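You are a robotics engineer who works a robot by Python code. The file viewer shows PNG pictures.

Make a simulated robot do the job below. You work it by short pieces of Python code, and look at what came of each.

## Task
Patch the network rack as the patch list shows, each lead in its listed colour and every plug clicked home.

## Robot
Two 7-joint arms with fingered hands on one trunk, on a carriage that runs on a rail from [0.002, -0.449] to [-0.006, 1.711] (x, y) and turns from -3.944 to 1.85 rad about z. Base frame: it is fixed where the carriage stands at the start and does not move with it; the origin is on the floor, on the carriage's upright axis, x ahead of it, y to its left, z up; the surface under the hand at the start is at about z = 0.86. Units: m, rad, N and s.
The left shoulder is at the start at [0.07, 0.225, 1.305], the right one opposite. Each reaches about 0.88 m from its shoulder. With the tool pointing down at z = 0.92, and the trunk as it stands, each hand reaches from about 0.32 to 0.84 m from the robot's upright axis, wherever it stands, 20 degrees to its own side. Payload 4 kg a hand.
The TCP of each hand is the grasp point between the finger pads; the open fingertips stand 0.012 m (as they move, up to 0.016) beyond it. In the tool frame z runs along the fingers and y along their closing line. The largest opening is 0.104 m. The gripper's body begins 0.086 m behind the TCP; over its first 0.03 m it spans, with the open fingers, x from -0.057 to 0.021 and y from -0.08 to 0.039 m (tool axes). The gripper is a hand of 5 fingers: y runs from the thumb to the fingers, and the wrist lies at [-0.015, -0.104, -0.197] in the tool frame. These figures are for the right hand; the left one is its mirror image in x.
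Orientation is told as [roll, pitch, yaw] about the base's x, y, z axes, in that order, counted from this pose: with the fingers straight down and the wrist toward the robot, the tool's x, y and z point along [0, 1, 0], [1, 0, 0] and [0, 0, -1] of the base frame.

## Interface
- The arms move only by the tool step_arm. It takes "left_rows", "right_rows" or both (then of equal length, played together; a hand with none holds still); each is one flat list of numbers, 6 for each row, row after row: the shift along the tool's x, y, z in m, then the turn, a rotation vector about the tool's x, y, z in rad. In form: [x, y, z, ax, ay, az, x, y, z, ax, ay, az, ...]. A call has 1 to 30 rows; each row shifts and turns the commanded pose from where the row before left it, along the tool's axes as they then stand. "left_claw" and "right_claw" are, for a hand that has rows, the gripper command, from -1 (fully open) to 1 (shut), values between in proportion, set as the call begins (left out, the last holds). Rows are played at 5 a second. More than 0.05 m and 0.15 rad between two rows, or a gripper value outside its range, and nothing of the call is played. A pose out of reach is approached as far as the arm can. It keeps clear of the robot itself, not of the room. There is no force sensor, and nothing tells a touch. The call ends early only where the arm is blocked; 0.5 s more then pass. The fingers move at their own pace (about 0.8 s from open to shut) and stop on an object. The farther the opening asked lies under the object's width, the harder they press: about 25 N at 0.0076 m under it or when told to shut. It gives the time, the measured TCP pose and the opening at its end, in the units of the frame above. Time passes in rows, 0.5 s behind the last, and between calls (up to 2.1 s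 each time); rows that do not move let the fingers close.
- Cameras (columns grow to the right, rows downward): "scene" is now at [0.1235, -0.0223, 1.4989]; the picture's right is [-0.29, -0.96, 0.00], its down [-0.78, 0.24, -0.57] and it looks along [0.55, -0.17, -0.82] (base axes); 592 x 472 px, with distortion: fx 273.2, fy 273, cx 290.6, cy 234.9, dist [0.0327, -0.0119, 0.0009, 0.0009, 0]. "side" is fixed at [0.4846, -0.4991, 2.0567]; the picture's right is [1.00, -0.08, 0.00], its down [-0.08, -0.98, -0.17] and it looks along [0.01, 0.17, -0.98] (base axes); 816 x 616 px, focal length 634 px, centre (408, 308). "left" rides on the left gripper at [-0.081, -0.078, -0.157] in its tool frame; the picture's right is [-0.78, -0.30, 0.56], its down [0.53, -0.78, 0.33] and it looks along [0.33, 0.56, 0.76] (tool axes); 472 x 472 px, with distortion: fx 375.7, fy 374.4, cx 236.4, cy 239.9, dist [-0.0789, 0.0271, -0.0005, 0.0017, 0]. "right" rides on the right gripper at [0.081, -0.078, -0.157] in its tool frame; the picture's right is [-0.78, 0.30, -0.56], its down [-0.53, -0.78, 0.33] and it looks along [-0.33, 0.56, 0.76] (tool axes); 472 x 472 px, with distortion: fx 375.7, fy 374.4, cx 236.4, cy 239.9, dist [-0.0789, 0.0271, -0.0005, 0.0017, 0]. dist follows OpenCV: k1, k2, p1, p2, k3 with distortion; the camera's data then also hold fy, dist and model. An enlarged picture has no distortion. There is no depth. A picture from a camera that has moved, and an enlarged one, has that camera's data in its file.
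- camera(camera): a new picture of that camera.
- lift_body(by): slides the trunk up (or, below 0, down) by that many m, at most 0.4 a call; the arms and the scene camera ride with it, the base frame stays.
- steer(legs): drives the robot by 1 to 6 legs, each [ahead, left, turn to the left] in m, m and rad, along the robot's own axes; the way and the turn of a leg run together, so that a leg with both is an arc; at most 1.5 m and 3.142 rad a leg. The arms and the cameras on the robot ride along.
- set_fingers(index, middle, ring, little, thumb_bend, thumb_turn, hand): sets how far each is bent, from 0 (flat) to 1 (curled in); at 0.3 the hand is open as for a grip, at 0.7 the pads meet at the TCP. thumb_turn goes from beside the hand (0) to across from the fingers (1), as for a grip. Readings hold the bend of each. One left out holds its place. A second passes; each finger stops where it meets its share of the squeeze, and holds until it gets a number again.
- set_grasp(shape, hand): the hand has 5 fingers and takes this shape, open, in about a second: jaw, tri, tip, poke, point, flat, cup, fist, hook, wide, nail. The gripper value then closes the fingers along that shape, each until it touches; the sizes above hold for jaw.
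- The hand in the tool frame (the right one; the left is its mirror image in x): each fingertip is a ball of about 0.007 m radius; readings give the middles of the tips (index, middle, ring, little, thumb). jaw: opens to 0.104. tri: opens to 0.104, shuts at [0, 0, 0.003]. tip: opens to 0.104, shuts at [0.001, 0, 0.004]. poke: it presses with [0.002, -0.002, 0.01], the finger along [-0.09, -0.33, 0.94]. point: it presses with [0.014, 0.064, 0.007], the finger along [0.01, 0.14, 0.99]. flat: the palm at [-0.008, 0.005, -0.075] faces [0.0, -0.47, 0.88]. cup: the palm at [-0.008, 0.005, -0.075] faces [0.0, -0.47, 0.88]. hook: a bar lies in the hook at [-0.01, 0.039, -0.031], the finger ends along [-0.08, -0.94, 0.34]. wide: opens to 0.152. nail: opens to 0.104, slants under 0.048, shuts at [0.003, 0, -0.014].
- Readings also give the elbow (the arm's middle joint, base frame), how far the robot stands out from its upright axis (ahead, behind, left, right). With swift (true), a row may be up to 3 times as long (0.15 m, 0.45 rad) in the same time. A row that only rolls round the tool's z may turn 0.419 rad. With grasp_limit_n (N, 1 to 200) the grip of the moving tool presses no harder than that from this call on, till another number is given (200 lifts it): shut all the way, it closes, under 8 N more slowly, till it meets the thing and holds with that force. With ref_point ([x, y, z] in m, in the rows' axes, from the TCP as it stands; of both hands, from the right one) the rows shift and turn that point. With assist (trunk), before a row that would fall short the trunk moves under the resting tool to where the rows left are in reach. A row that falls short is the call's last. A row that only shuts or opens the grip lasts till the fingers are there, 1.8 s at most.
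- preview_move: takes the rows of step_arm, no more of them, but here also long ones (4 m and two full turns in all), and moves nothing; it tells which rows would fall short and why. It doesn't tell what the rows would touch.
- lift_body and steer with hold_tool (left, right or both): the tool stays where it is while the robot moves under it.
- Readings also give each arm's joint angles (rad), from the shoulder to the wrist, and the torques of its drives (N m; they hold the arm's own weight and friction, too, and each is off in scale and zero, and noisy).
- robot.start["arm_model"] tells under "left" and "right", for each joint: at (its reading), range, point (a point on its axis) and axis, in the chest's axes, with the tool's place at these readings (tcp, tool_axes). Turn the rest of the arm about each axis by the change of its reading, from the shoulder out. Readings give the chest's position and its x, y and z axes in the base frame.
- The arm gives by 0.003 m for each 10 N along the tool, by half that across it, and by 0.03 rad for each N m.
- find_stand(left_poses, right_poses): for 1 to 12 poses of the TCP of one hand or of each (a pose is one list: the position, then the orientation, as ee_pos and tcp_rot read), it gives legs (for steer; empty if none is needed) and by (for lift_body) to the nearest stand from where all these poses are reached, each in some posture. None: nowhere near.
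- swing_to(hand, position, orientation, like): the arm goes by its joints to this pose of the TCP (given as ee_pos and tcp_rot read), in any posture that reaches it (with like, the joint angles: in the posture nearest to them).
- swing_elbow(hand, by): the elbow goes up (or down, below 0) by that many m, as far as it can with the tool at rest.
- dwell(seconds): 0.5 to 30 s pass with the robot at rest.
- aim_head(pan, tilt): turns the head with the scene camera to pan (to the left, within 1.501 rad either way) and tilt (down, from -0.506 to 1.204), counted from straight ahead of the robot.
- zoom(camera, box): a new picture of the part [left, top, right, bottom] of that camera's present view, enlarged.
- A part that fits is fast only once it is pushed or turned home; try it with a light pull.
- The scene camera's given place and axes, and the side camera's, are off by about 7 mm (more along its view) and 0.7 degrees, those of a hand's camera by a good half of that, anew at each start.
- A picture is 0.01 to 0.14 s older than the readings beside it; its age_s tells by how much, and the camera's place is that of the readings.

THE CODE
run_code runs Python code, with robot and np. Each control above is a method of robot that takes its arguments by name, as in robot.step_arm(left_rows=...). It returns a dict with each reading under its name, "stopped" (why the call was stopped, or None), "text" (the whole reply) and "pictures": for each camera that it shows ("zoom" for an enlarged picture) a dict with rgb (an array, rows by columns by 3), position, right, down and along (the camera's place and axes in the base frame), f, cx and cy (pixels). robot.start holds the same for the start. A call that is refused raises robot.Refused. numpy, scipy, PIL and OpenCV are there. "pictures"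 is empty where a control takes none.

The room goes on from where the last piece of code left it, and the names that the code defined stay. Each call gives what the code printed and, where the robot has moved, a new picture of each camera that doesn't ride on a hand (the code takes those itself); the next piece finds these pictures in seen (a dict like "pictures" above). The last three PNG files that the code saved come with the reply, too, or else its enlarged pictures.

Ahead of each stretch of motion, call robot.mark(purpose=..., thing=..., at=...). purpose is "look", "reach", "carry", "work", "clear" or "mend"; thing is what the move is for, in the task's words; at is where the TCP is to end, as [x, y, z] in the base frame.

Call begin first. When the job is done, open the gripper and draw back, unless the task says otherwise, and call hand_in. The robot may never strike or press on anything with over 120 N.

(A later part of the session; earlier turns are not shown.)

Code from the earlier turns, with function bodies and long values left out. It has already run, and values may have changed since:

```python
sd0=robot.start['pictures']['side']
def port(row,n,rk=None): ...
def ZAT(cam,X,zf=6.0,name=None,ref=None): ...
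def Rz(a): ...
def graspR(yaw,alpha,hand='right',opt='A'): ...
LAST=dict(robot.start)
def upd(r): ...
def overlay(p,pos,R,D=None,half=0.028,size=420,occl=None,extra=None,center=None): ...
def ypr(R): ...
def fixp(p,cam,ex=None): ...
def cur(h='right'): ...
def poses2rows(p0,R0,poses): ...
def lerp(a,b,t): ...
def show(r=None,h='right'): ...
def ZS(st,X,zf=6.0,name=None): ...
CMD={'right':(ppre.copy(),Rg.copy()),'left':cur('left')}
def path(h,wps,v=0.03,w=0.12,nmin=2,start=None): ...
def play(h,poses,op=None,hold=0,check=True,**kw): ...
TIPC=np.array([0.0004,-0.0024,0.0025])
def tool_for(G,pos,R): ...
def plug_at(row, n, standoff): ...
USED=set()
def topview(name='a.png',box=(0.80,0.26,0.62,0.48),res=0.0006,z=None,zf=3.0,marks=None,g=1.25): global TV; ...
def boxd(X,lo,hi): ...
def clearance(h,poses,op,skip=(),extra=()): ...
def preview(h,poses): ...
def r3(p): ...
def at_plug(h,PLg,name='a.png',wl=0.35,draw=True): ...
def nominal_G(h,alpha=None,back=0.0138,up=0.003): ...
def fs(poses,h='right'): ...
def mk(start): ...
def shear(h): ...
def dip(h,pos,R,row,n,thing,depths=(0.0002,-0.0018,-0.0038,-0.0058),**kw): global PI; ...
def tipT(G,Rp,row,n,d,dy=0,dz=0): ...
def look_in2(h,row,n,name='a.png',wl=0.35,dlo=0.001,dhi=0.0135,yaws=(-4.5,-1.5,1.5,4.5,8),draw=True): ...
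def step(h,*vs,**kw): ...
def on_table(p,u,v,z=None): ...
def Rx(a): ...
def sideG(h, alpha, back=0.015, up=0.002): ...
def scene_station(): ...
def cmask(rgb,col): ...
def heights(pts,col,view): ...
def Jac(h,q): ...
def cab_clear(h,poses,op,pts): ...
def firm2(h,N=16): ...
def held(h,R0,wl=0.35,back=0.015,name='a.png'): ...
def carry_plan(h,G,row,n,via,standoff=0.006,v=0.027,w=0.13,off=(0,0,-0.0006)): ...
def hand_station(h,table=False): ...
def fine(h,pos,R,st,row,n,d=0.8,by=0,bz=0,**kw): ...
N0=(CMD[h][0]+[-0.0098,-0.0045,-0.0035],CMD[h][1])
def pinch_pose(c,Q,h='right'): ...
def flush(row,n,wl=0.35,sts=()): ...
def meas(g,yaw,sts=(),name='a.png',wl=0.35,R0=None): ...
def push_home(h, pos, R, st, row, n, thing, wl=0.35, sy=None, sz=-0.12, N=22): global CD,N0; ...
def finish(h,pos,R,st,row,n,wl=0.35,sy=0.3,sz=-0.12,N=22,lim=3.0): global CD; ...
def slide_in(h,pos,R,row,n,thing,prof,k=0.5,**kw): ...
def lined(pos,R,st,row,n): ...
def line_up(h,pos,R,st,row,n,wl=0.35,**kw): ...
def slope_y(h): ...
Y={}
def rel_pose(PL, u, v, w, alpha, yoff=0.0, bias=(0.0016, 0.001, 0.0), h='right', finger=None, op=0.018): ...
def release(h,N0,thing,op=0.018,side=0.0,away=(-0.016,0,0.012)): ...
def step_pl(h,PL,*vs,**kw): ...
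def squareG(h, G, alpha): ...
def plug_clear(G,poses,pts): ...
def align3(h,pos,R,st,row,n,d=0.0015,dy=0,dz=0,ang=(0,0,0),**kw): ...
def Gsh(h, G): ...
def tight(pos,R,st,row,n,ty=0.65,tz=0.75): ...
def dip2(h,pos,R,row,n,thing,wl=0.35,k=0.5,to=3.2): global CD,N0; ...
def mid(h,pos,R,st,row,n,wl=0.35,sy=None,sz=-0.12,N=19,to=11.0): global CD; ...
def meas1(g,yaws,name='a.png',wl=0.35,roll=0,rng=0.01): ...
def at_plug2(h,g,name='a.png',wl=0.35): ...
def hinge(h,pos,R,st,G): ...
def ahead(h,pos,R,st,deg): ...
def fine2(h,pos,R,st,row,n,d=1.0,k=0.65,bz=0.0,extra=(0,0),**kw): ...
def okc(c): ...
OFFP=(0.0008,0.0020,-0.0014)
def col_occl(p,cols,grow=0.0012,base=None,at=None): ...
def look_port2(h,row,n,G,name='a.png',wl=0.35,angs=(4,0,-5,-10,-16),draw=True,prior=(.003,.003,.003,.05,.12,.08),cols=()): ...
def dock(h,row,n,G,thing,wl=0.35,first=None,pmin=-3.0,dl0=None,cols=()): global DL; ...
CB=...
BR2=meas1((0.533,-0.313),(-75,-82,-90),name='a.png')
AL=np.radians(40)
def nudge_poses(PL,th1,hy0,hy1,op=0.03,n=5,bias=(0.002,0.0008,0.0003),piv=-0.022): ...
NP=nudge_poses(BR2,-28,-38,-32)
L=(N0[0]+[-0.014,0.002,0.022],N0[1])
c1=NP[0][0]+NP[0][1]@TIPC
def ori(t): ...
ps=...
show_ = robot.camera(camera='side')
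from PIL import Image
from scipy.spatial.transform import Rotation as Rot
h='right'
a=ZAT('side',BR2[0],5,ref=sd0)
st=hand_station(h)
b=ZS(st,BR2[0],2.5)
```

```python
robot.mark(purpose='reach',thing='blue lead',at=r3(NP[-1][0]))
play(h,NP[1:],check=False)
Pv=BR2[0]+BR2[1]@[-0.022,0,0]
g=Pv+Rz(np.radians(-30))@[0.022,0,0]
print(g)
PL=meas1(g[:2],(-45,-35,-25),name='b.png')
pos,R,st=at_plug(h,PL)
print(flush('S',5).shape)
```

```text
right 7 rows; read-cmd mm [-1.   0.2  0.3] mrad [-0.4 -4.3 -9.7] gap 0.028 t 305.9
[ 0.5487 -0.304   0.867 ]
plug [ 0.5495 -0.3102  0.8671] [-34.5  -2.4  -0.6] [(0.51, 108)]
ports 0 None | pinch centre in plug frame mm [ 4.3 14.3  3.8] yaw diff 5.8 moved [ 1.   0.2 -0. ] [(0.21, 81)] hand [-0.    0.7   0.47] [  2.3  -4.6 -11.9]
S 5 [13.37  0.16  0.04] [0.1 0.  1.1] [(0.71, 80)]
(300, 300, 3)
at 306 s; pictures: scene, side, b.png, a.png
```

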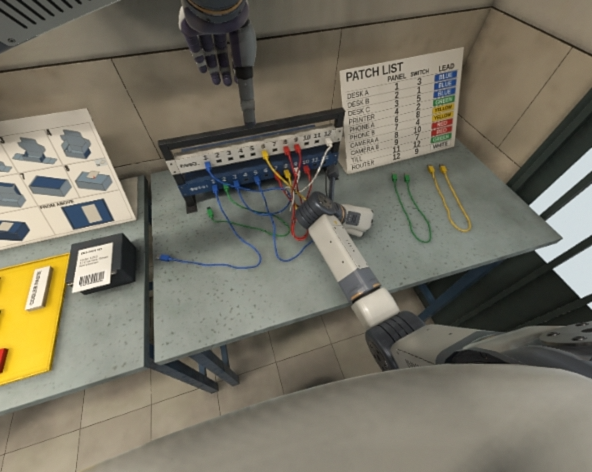

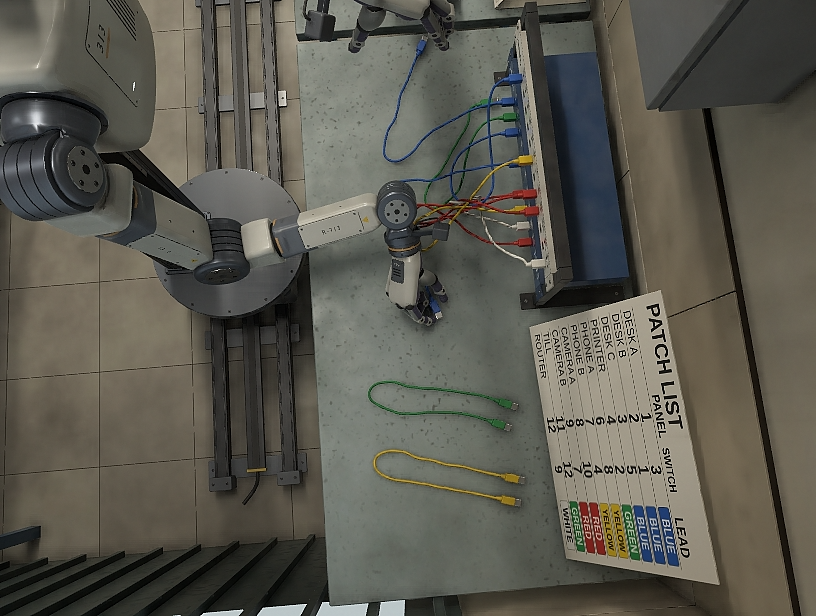

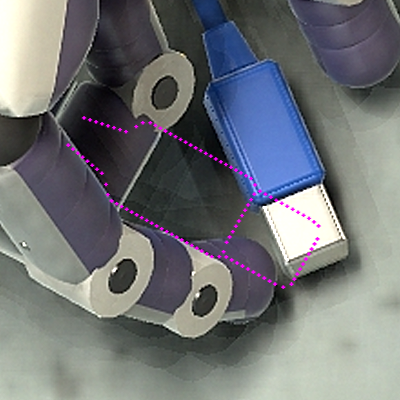

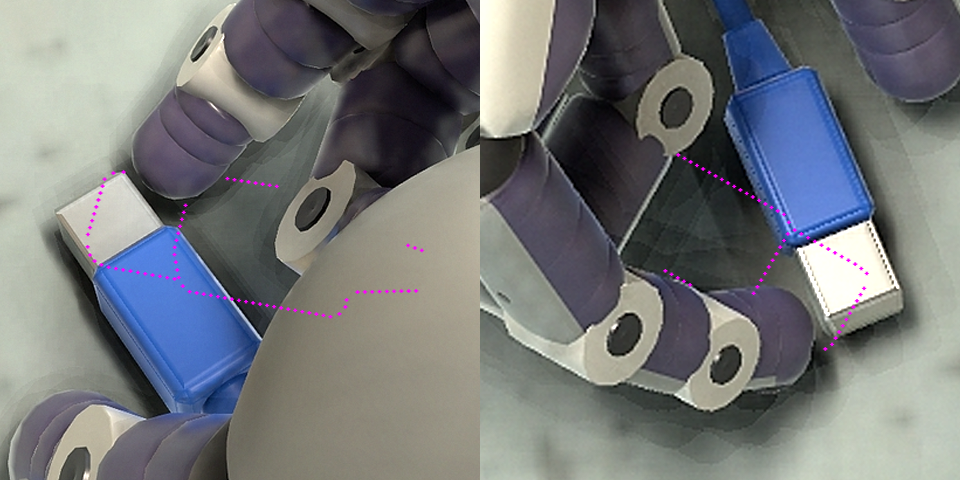

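```python
PL=meas1((0.557,-0.307),(-75,-68,-60),name='b.png')
pos,R,st=at_plug(h,PL)
show(h=h); print(LAST['right_fingertips'])
print(np.degrees(ypr(CMD[h][1]@graspR(0,AL).T)))
```

```text
plug [ 0.5586 -0.3068  0.8671] [-72.1  -1.3   0.8] [(0.97, 106)]
ports 0 None | pinch centre in plug frame mm [-6.8  4.7  3.4] yaw diff -0.7 moved [ 0.2 -0.4  0.1] [(0.83, 96)] hand [-0.    0.7   0.47] [  2.3  -4.6 -11.9]
t 305.9 pos [0.5573, -0.301, 0.8724] rot [0.702, 0.002, -2.139] gap 0.028 q [0.284, 0.066, -0.183, 1.452, -0.805, -1.682, 2.421] elbow [0.1843, -0.1899, 0.9838] chest [-0.0017, 0.0564, 1.3063]
  tips [-0.0004, 0.022, 0.0044] [0.0002, -0.0239, 0.0043] bend [0.58, 0.93, 0.95, 0.96, 0.6, 1.0] tau [10.19, 1.19, 0.34, 6.19, -0.91, 0.09, -0.14]
[[-0.0004, 0.022, 0.0044], [-0.0087, -0.003, -0.0479], [-0.0245, -0.006, -0.0552], [-0.035, -0.0079, -0.0621], [0.0002, -0.0239, 0.0043]]
[-32.   0.   0.]
at 306 s; pictures: b.png, a.png
```

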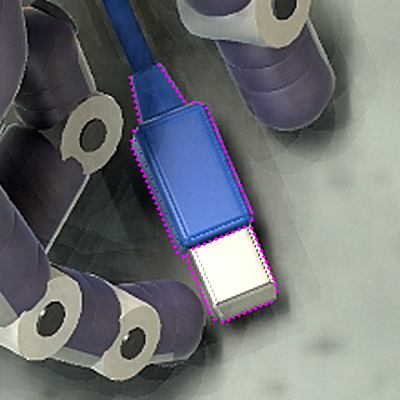

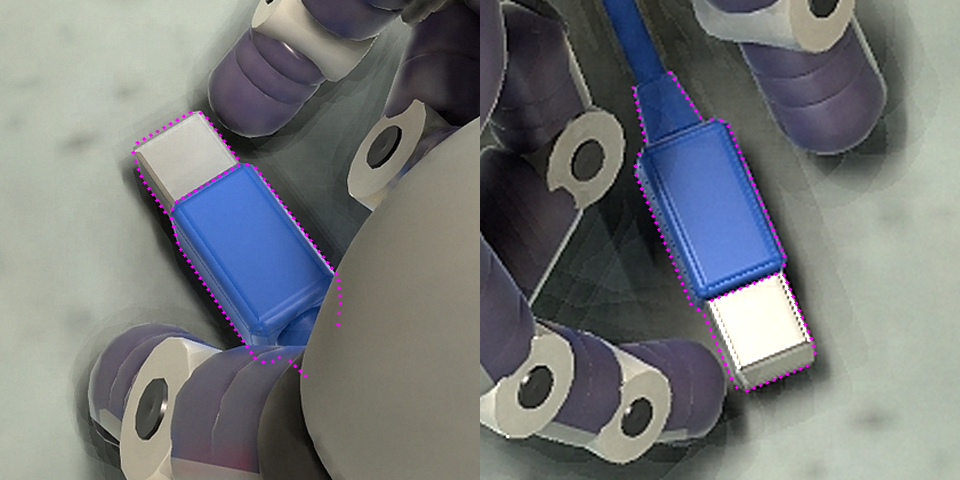

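```python
topview('a.png',box=(0.76,0.05,0.45,0.42),res=0.0006) if False else None
for j in robot.start['arm_model']['right']['joints'] if isinstance(robot.start['arm_model']['right'],dict) and 'joints' in robot.start['arm_model']['right'] else []: print(j['range'])
for yw in (-40,-48,-56,-64,-72):
    T=rel_pose(PL,-0.016,0,0.003,AL,yoff=yw+72)
    print(yw,end=' '); preview(h,path(h,[T]))
r=robot.zoom(camera='side',box=[360,130,560,340]); Image.fromarray(r['pictures']['zoom']['rgb']).save('a.png')
r=robot.zoom(camera='scene',box=[230,130,400,290]); Image.fromarray(r['pictures']['zoom']['rgb']).save('b.png')
```

```text
-40 2 rows: every row is in reach
-48 4 rows: every row is in reach
-56 5 rows: every row is in reach
-64 7 rows: every row is in reach
-72 8 rows: every row is in reach
at 306 s; pictures: scene, side, a.png, b.png
```

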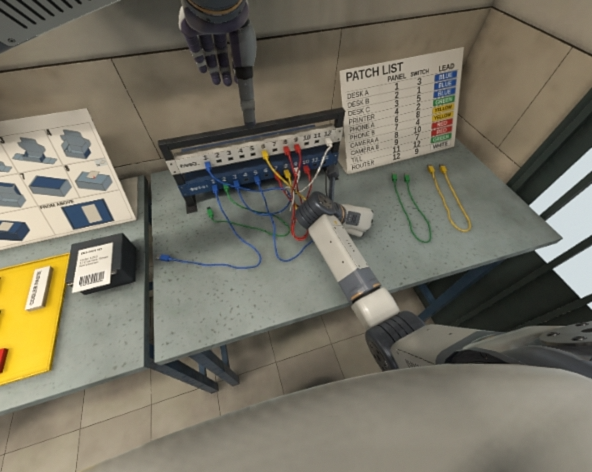

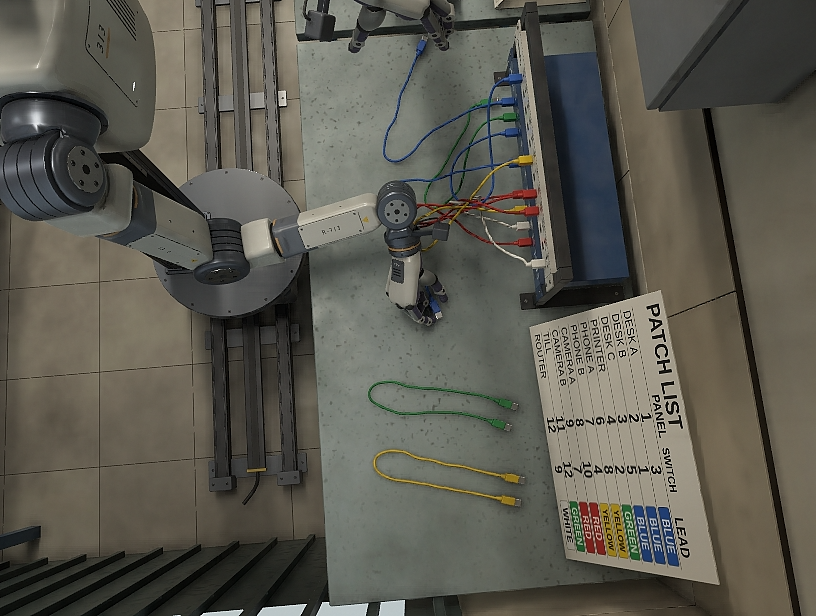

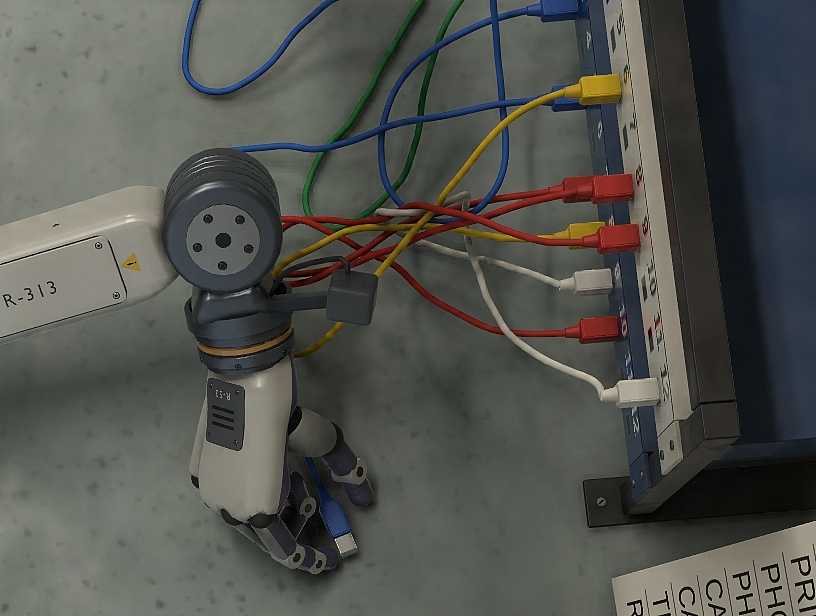

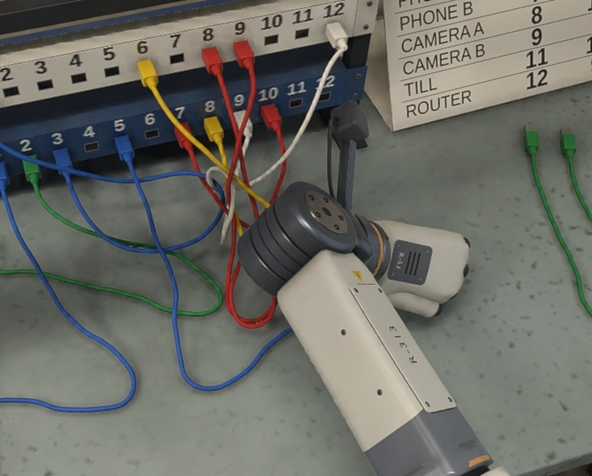

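```python
for k,v in CB.items(): print(k,np.round(np.array(v),3).tolist())
for yw in (-32,-48,-60,-72):
    T=rel_pose(PL,-0.016,0,0.003,AL,yoff=yw+72)
    print(yw,{k:cab_clear(h,[T],0.022,v) for k,v in CB.items()},clearance(h,[T],0.022))
    print('   wrist',np.round(T[0]+T[1]@[-0.015,-0.104,-0.197],3),'cam',np.round(T[0]+T[1]@[0.081,-0.078,-0.157],3))
T=rel_pose(PL,-0.016,0,0.003,AL,yoff=0)
print(robot.preview_move(right_rows=poses2rows(*CMD[h],path(h,[T]))))
print(robot.start['arm_model']['right'])
```

```text
P1 [[0.703, 0.079, 1.015], [0.677, 0.068, 1.011], [0.659, 0.028, 0.993], [0.654, -0.007, 0.982], [0.656, -0.042, 0.969], [0.662, -0.08, 0.959], [0.658, -0.108, 0.95]]
P6 [[0.703, -0.076, 1.015], [0.686, -0.08, 1.011], [0.66, -0.094, 0.997], [0.638, -0.115, 0.984], [0.596, -0.162, 0.955], [0.574, -0.185, 0.947], [0.549, -0.205, 0.942], [0.519, -0.167, 0.94], [0.557, -0.139, 0.943]]
P9 [[0.703, -0.169, 1.015], [0.679, -0.164, 1.01], [0.648, -0.148, 1.001], [0.615, -0.135, 0.985], [0.57, -0.125, 0.94]]
P12 [[0.703, -0.258, 1.012], [0.7, -0.236, 0.972], [0.678, -0.211, 0.946], [0.662, -0.17, 0.925], [0.65, -0.13, 0.93]]
-32 {'P1': [(128, 22, -63)], 'P6': [(-1, 21, -37)], 'P9': [(51, 21, -35)], 'P12': [(121, 21, -47)]} {'table': (1.0, 0, 6)}
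   wrist [ 0.491 -0.13   1.013] cam [ 0.561 -0.205  1.044]
-48 {'P1': [(84, 22, -63)], 'P6': [(-13, 20, -13)], 'P9': [(21, 21, -33)], 'P12': [(87, 21, -47)]} {'table': (1.0, 0, 6)}
   wrist [ 0.537 -0.118  1.013] cam [ 0.584 -0.21   1.044]
-60 {'P1': [(53, 22, -63)], 'P6': [(-28, 20, -13)], 'P9': [(-1, 22, -36)], 'P12': [(62, 22, -83)]} {'table': (1.0, 0, 6)}
   wrist [ 0.574 -0.119  1.013] cam [ 0.6   -0.218  1.044]
-72 {'P1': [(29, 22, -63)], 'P6': [(-31, 20, -10)], 'P9': [(-23, 22, -26)], 'P12': [(41, 22, -83)]} {'table': (1.0, 0, 6)}
   wrist [ 0.609 -0.126  1.013] cam [ 0.615 -0.229  1.044]
{'stopped': None, 'text': 'every row is in reach\nright fingertips at the last pose, as now bent (base frame): [[0.531, -0.3, 0.868], [0.542, -0.254, 0.903], [0.541, -0.236, 0.898], [0.538, -0.224, 0.896], [0.574, -0.286, 0.868]]', 'every row is in reach': '', 'right fingertips at the last pose, as now bent (base frame)': [[0.531, -0.3, 0.868], [0.542, -0.254, 0.903], [0.541, -0.236, 0.898], [0.538, -0.224, 0.896], [0.574, -0.286, 0.868]], 'pictures': {}}
{'at': [0.57788, 2.23577, -0.32812, 2.13105, 2.02598, -0.93148, 0.31608], 'range': [[-1.15192, 2.96706], [-0.40143, 2.56563], [-2.56563, 2.56563], [0.03491, 2.51327], [-2.86234, 2.86234], [-2.00713, 2.00713], [-3.00197, 3.00197]], 'point': [[0.07, -0.155, 0.0], [0.07, -0.225, 0.0], [0.0356, -0.3053, 0.0527], [-0.026, -0.4966, 0.1818], [0.0773, -0.4864, 0.1921], [0.288, -0.4321, 0.1885], [0.3211, -0.432, 0.1446]], 'axis': [[0.0, -1.0, 0.0], [-0.8376, 0.0, -0.5462], [-0.337, -0.787, 0.5168], [-0.1369, 0.5841, 0.8001], [0.9682, 0.2498, -0.0166], [0.2484, -0.9505, 0.1868], [0.6024, 0.0006, -0.7982]], 'slides': [False, False, False, False, False, False, False], 'tcp': [0.3926, -0.417, -0.0087], 'tool_axes': [[-0.0003, 1.0, 0.0005], [1.0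, 0.0003, 0.0008], [0.0008, 0.0005, -1.0]]}
at 306 s; pictures: scene, side
```

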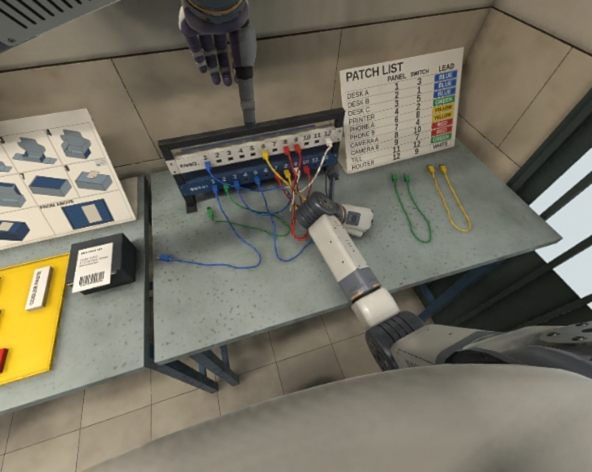

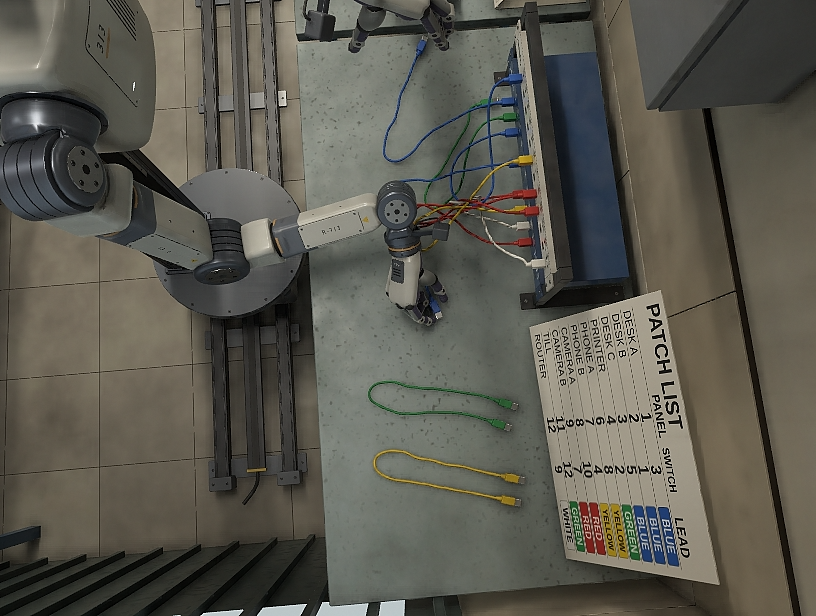

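```python
PL=(pos,Rz(ypr(R)[0])) if False else PL
T=rel_pose(PL,-0.016,0,0.003,AL,yoff=1.0,bias=(0.0012,0.0003,0.0))
ps=path(h,[T],w=0.13); preview(h,ps)
robot.mark(purpose='reach',thing='blue lead',at=r3(T[0]))
play(h,ps,op=0.024)
pos,R,st=at_plug2(h,PL); show(h=h); print(okc(st['c']))
```

```text
7 rows: every row is in reach
right 7 rows; read-cmd mm [-1.7 -1.   1. ] mrad [ 9.  -4.4 -9.1] gap 0.0269 t 307.8
side fit [ 0.5552 -0.3016  0.8671] [-77.2   0.   -0.5] [(0.92, 106)]
ports 0 None | pinch centre in plug frame mm [-10.2   0.9   2.9] yaw diff -0.2 moved [ 0.2  1.3 -0.2] [(0.8, 112)] hand [-0.72  1.09 -0.28] [ 7.9 -3.3 -9.3]
t 307.8 pos [0.5503, -0.2912, 0.8728] rot [0.691, 0.007, -2.821] gap 0.0269 q [0.646, -0.058, -0.058, 0.885, -0.801, -2.018, 2.96] elbow [0.2887, -0.1498, 1.043] chest [-0.0014, 0.0562, 1.3063]
  tips [0.0004, 0.0193, 0.0039] [0.0001, -0.0212, 0.0031] bend [0.6, 0.93, 0.95, 0.96, 0.6, 1.0] tau [14.1, -1.28, -0.87, 5.55, -0.66, -0.37, -0.16]
False
at 308 s; pictures: scene, side, a.png
```

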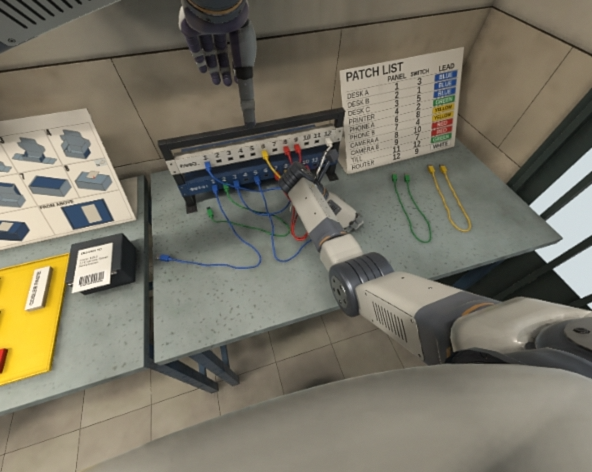

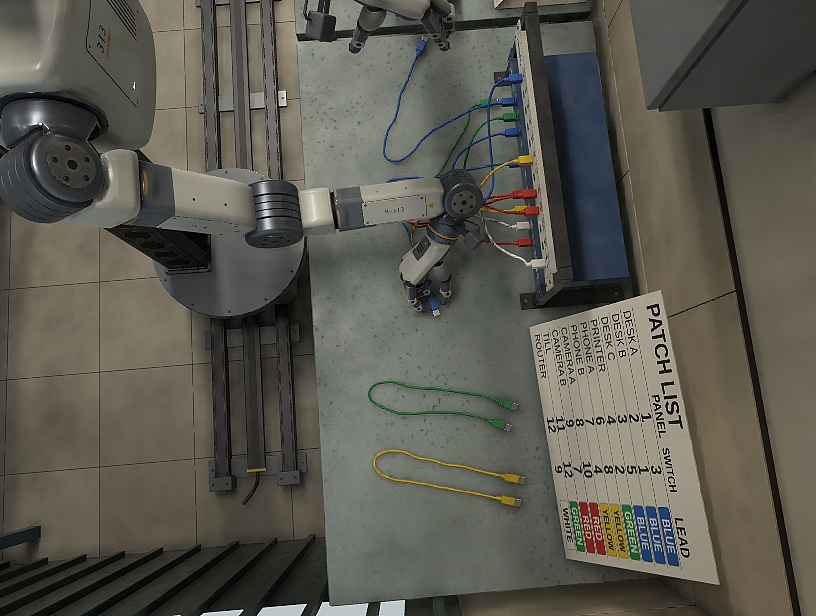

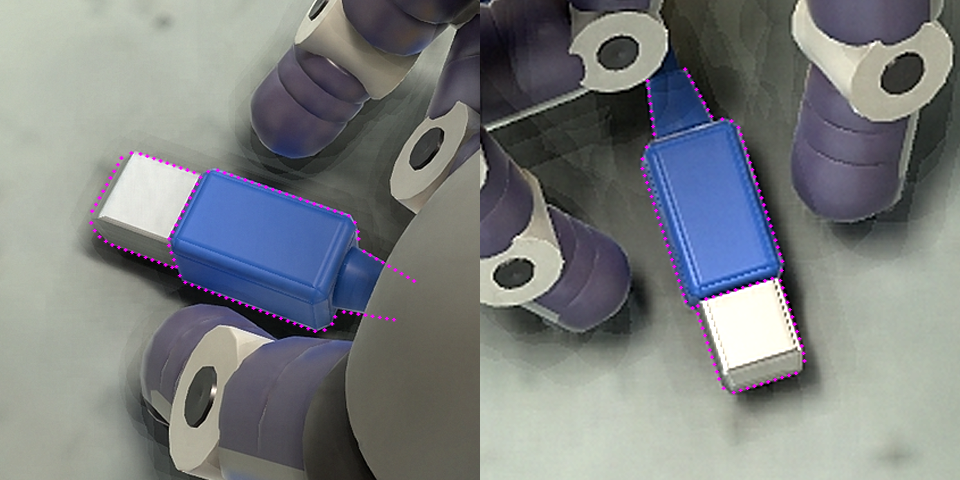

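```python
PL=(pos,Rz(ypr(R)[0])); print(PL[0],np.degrees(ypr(R)))
for yo in (-1,0,1,3):
    T=rel_pose(PL,-0.016,0,0.003,AL,yoff=yo,bias=(0.0012,0.0,0.0))
    print(yo,np.round((T[0]-CMD[h][0])*1e3,1),end=' '); preview(h,path(h,[T]))
```

```text
[ 0.5554 -0.3003  0.8669] [-77.3761   0.3226  -0.2545]
-1 [-1.6  6.9  0. ] 2 rows: every row is in reach
0 [-1.6  6.9  0. ] 2 rows: every row is in reach
1 [-1.6  6.8  0. ] 2 rows: every row is in reach
3 [-1.7  6.7  0. ] 2 rows: every row is in reach
at 308 s; pictures: scene, side
```

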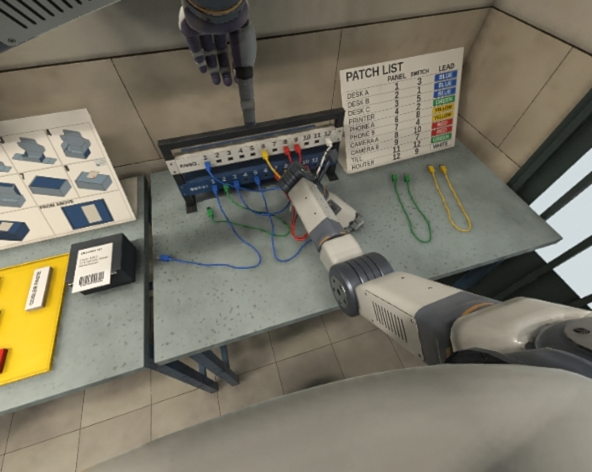

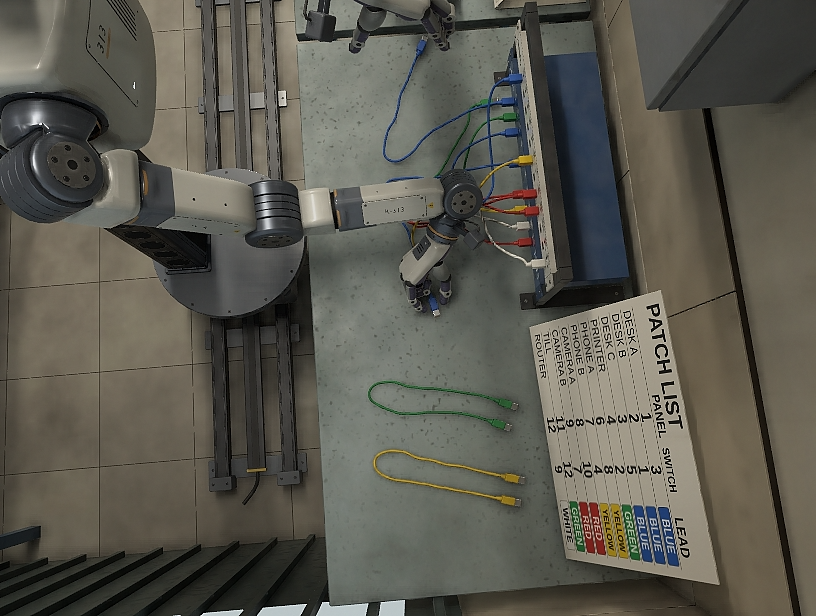

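```python
T=rel_pose(PL,-0.016,0,0.003,AL,yoff=0,bias=(0.0012,-0.0003,0.0))
robot.mark(purpose='reach',thing='blue lead',at=r3(T[0]))
play(h,path(h,[T]))
pos,R,st=at_plug2(h,PL); show(h=h); print(okc(st['c']))
```

```text
right 2 rows; read-cmd mm [-1.2 -0.7  1. ] mrad [ 7.4 -0.4 -6.7] gap 0.0254 t 308.8
side fit [ 0.5552 -0.3016  0.8669] [-77.1  -1.    1.4] [(0.98, 106)]
ports 0 None | pinch centre in plug frame mm [-17.    1.4   3.1] yaw diff -0.1 moved [-0.3 -0.9 -0.3] [(0.84, 113)] hand [-0.66 -0.6  -0.37] [ 6.7 -1.6 -7.9]
t 308.8 pos [0.5492, -0.2844, 0.8728] rot [0.691, 0.002, -2.928] gap 0.0254 q [0.726, -0.164, 0.22, 0.768, -1.042, -1.97, 3.004] elbow [0.305, -0.1214, 1.066] chest [-0.0001, 0.0566, 1.3051]
  tips [0.0004, 0.0193, 0.0039] [0.0006, -0.0194, 0.0033] bend [0.6, 0.93, 0.95, 0.96, 0.61, 1.0] tau [14.94, -2.22, -2.34, 5.42, -0.65, -0.56, -0.13]
True
at 309 s; pictures: scene, side, a.png
```

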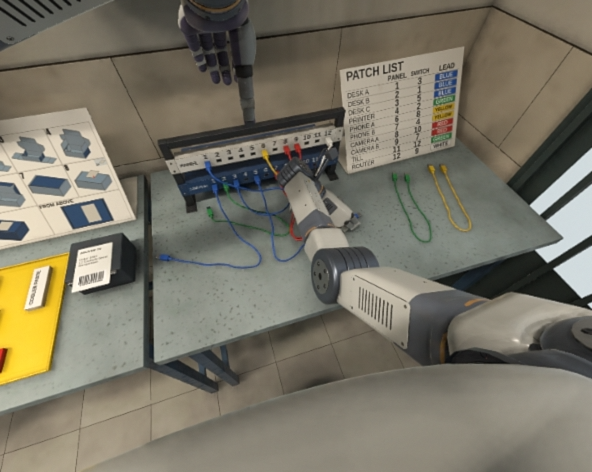

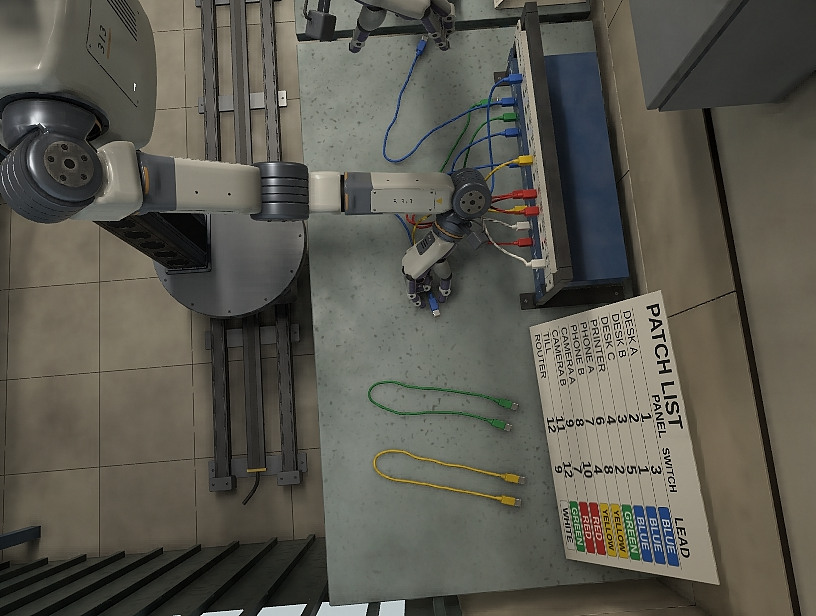

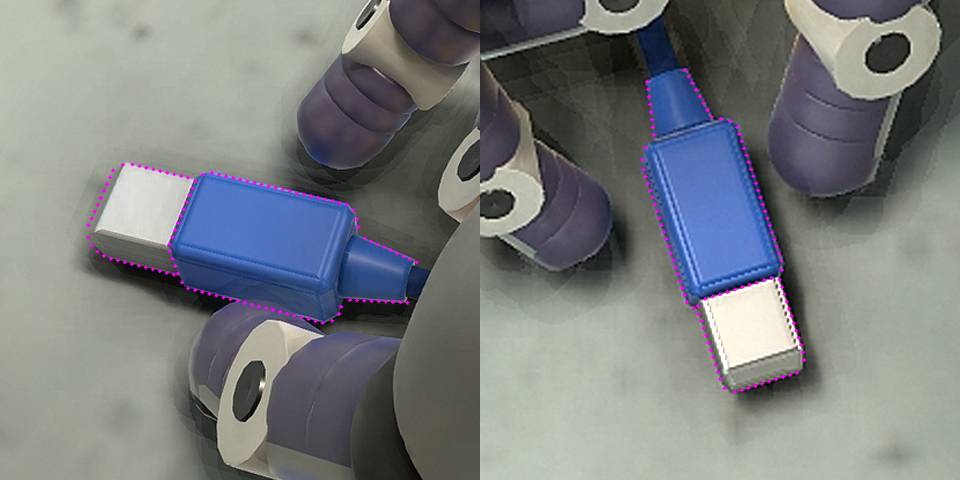

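```python
firm2(h,17)
pos,R,G=held(h,PL[1],back=0.017)
G2=nominal_G(h,alpha=AL,back=0.0165)
print(np.round((G[0]-G2[0])*1e3,1),np.round(np.degrees(Rot.from_matrix(G[1]@G2[1].T).as_rotvec()),1))
via=[((0.515,-0.285,0.886),0.2),((0.485,-0.255,0.935),0.5),((0.49,-0.16,1.005),0.85),((0.525,-0.02,1.035),1.0),((0.61,0.055,1.04),1.0),((0.675,0.028,1.026),1.0)]
ps=carry_plan(h,G2,'P',3,via,off=OFFP,v=0.033)
preview(h,ps); print(clearance(h,ps,0.012)); print(fs([ps[-1],(ps[-1][0]+[0.03,0,0],ps[-1][1])]))
```

```text
right 1 rows; read-cmd mm [-1.1 -0.3  1.4] mrad [ 7.4 -0.4 -6.7] gap 0.0059 t 309.5
t 310.0 pos [0.5488, -0.2846, 0.8725] rot [0.691, 0.001, -2.928] gap 0.0092 q [0.726, -0.164, 0.218, 0.768, -1.04, -1.97, 3.004] elbow [0.3022, -0.1233, 1.0643] chest [-0.0001, 0.0565, 1.3051]
  tips [0.0015, 0.0108, 0.0032] [0.0, -0.0132, 0.0031] bend [0.66, 0.95, 0.97, 0.99, 0.66, 1.0] tau [15.77, -1.26, -2.11, 5.36, -0.63, -0.35, -0.08]
sep 24.0 shear 3.6
held [ 0.5542 -0.3024  0.8682] [-76.1   1.    1.6] [(0.88, 83), (0.94, 83)] pinch [-16.6   1.9   1. ] hand [-1.05 -0.78 -0.57] ports 0
[ 1.3 -0.6 -1.3] [ 2.3 -0.6 -0.4]
26 rows: right hand would fall short: row 16, 17, 18, 19, 20 (row 16: the arm would meet the robot's body; short by 0.008 m and 0.0 rad; another posture of the arm reaches the last pose; with assist the robot looks for a place from which the rows are in reach)
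{'table': (3.0, 0, 6)}
legs: [[-0.0005, 0.0653, 0.0], [0.0, 0.0, 0.262]]
by: 0.0
at 310 s; pictures: scene, side, a.png
```

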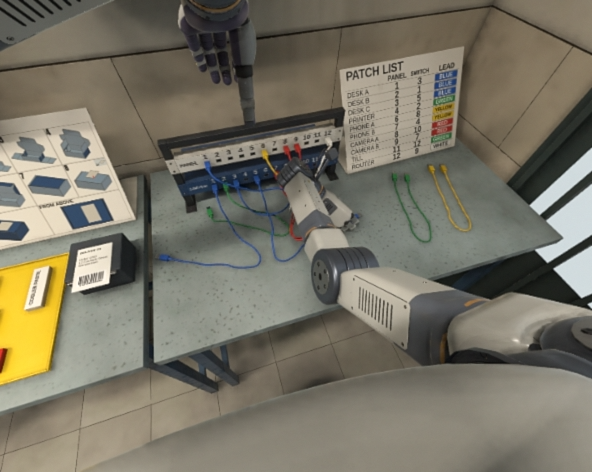

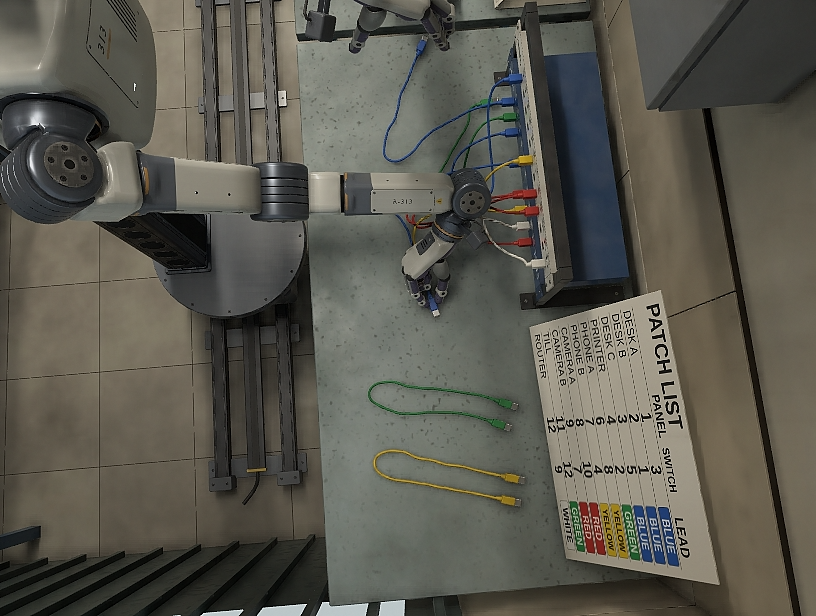

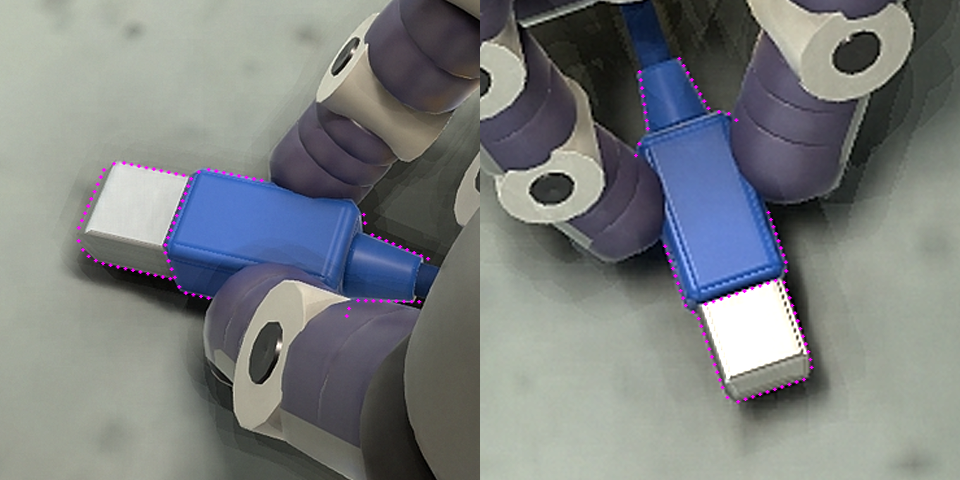

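```python
def vis(row,n,occ,al=38,d=0.002,cam=None):
    Gq=nominal_G(h,alpha=np.radians(al),back=0.016); T=tool_for(Gq,*plug_at(row,n,d)); cp=T[0]+T[1]@[0.081,-0.078,-0.157] if cam is None else np.array(cam)
    pos,R=plug_at(row,n,d); out=[]
    for v in (0.0058,-0.0058):
        s=''
        for u in np.arange(-0.024,0.0131,0.002):
            X=pos+R@[u,v,0.005]; t=np.linspace(0,1,400)[:,None]; Lr=X+(cp-X)*t; hit=False
            for (r_,n_) in occ:
                c=port(r_,n_)
                hit|=boxd(Lr,c+[-0.024,-0.007,-0.006],c+[0,0.007,0.006]).min()<=0 or boxd(Lr,c+[-0.034,-0.004,-0.004],c+[-0.024,0.004,0.004]).min()<=0
            s+='#' if hit else '.'
        out.append(s)
    return out,np.round(cp,3)
sc=fixp(sd0,'side')['position']
for occ in ([('P',3)],[('P',3),('P',2),('P',4)]):
    for al in (34,38,44,50): print(occ,al,vis('S',4,occ,al))
    print('side',vis('S',4,occ+[('P',6)],cam=sc))
print('S12',vis('S',12,[('P',12),('P',9)]),vis('S',12,[('P',12),('P',9)],cam=sc))
print('S9',vis('S',9,[('P',8),('P',9)]),'S8',vis('S',8,[('P',8),('P',9)]))
```

```text
[('P', 3)] 34 (['...................', '..........#########'], array([0.684, 0.063, 1.11 ]))
[('P', 3)] 38 (['...................', '...............####'], array([0.672, 0.063, 1.108]))
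[('P', 3)] 44 (['...................', '...................'], array([0.654, 0.063, 1.104]))
[('P', 3)] 50 (['...................', '...................'], array([0.636, 0.063, 1.097]))
side (['...................', '...................'], array([ 0.488, -0.502,  2.056]))
[('P', 3), ('P', 2), ('P', 4)] 34 (['...................', '..........#########'], array([0.684, 0.063, 1.11 ]))
[('P', 3), ('P', 2), ('P', 4)] 38 (['...................', '...............####'], array([0.672, 0.063, 1.108]))
[('P', 3), ('P', 2), ('P', 4)] 44 (['...................', '...................'], array([0.654, 0.063, 1.104]))
[('P', 3), ('P', 2), ('P', 4)] 50 (['...................', '...................'], array([0.636, 0.063, 1.097]))
side (['...................', '...................'], array([ 0.488, -0.502,  2.056]))
S12 (['...................', '...................'], array([ 0.672, -0.184,  1.108])) (['...................', '...................'], array([ 0.488, -0.502,  2.056]))
S9 (['...................', '...............####'], array([ 0.672, -0.091,  1.108])) S8 (['...................', '...................'], array([ 0.672, -0.06 ,  1.108]))
at 310 s; pictures: none, as the robot has not moved
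```

```python
Tg=tool_for(G2,*plug_at('P',3,0.006)); a=CMD[h]
wps=[pinch_pose(p,lerp(a,Tg,t)[1]) for p,t in [((0.517,-0.285,0.886),0.22),((0.488,-0.255,0.935),0.55),((0.50,-0.15,1.012),1.0)]]
ps=path(h,wps,v=0.033,w=0.135); preview(h,ps)
robot.mark(purpose='carry',thing='blue lead',at=r3(Tg[0]))
play(h,ps); show(h=h)
print([k for k in LAST.keys()])
```

```text
14 rows: every row is in reach
right 14 rows; read-cmd mm [-0.4 -0.3  0.1] mrad [ 5.  -2.9 -3.8] gap 0.0093 t 313.4
t 313.4 pos [0.4977, -0.1527, 1.0138] rot [0.701, 0.005, -1.572] gap 0.0093 q [0.154, 0.082, -0.482, 2.149, -0.778, -1.871, 1.908] elbow [0.136, -0.1882, 0.9762] chest [0.0004, 0.0559, 1.3069]
  tips [0.0015, 0.0108, 0.0032] [0.0, -0.0132, 0.0031] bend [0.66, 1.0, 1.0, 1.0, 0.66, 1.0] tau [7.74, -1.59, 0.72, 6.3, -0.85, 0.65, -0.1]
['stopped', 'text', 'clock', 'left_ee_pos', 'left_tcp_rot', 'left_finger_gap', 'left_shape', 'left_bend', 'left_fingertips', 'left_joint angles', 'left_joint torques', 'left_elbow', 'right_ee_pos', 'right_tcp_rot', 'right_finger_gap', 'right_shape', 'right_bend', 'right_fingertips', 'right_joint angles', 'right_joint torques', 'right_elbow', 'trunk travel left (down, up)', 'robot x, y, heading', 'stands out', 'chest position', 'chest axes', 'head pan, tilt', 'pictures', 'arm_model', "right joints allow a turn about the tool's z of"]
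at 313 s; pictures: scene, side
```

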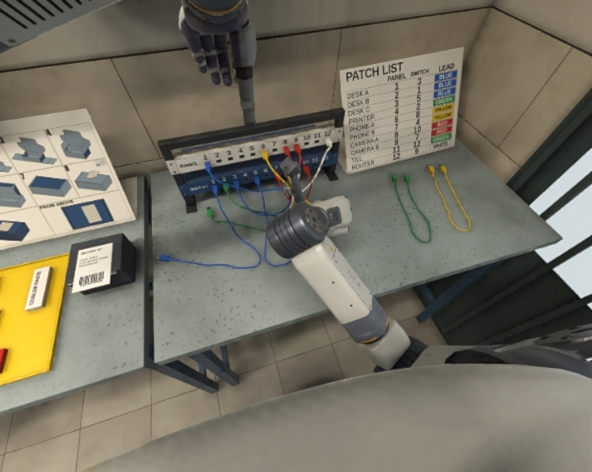

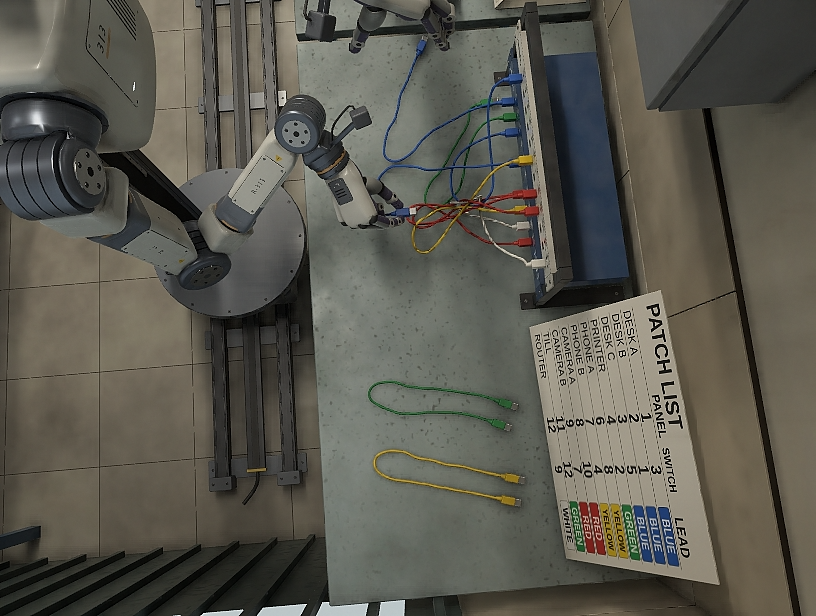

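```python
print(LAST['robot x, y, heading'])
p0=cur(h)[0]
r=upd(robot.steer(legs=[[0,0.15,0]])); print(r['robot x, y, heading']); show(h=h)
CMD[h]=cur(h)
ps=carry_plan(h,G2,'P',3,[((0.60,0.045,1.035),1.0),((0.675,0.028,1.026),1.0)],off=OFFP,v=0.031)
preview(h,ps+[(ps[-1][0]+[0.03,0,0],ps[-1][1])]); print(clearance(h,ps,0.012))
```

```text
[0.0025, 0.0561, -0.013]
[-0.0002, 0.206, -0.007]
t 315.4 pos [0.4975, -0.0055, 1.0148] rot [0.7, 0.006, -1.575] gap 0.0085 q [0.152, 0.082, -0.482, 2.149, -0.778, -1.871, 1.909] elbow [0.1347, -0.0397, 0.9752] chest [-0.0005, 0.2049, 1.3061]
  tips [0.0015, 0.0108, 0.0032] [0.0, -0.0132, 0.0031] bend [0.65, 1.0, 1.0, 1.0, 0.66, 1.0] tau [7.96, -1.35, 0.11, 5.87, -0.81, 0.67, -0.11]
11 rows: every row is in reach
{}
at 315 s; pictures: scene, side
```

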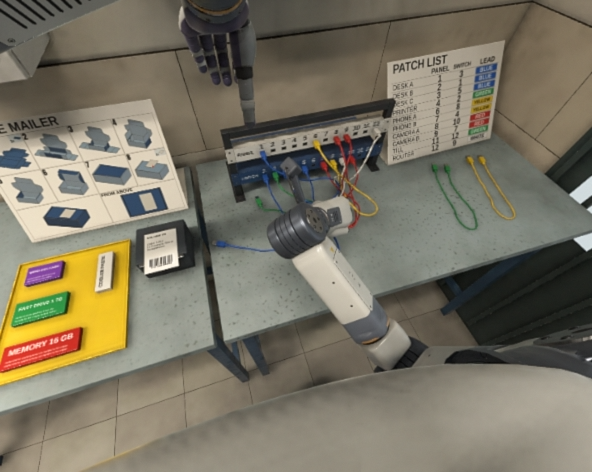

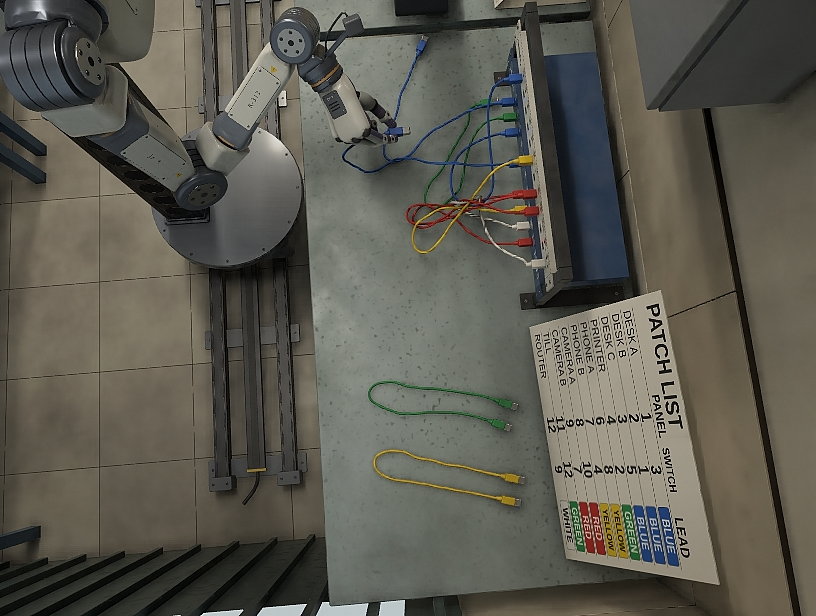

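```python
CMD[h]=(wps[-1][0]+[-0.0002,0.1478,0.0003],wps[-1][1])
ps=carry_plan(h,G2,'P',3,[((0.60,0.042,1.035),1.0),((0.675,0.027,1.026),1.0)],off=OFFP,v=0.031)
robot.mark(purpose='carry',thing='blue lead',at=r3(ps[-1][0]))
play(h,ps); FREE=dict(LAST); show(h=h)
COLS=()
first=look_port2(h,'P',3,Gsh(h,G2),angs=(3,-2,-7,-12))
```

```text
right 10 rows; read-cmd mm [ 0.1 -0.3  1.5] mrad [ 6.  -1.9 -6.8] gap 0.0081 t 318.0
t 318.0 pos [0.7011, 0.0181, 1.0195] rot [0.7, 0.006, -1.575] gap 0.0081 q [0.656, -0.028, -0.417, 1.379, -0.62, -1.634, 2.044] elbow [0.288, -0.0046, 1.048] chest [-0.0008, 0.2057, 1.3058]
  tips [0.0015, 0.0108, 0.0032] [0.0012, -0.0132, 0.0033] bend [0.65, 1.0, 1.0, 1.0, 0.66, 1.0] tau [15.83, -2.27, 0.24, 6.7, -1.07, 0.5, -0.13]
P3: ports 6 rms 0.71 | tip mm, ypr deg [-3.95  1.64  1.56] [ 0.5 -4.6  0.9] [(0.94, 84), (0.88, 81)] hand [-0.59 -0.02  0.64] pinch [-18.1   2.7   3.2] shear 0.7
at 318 s; pictures: scene, side, a.png
```

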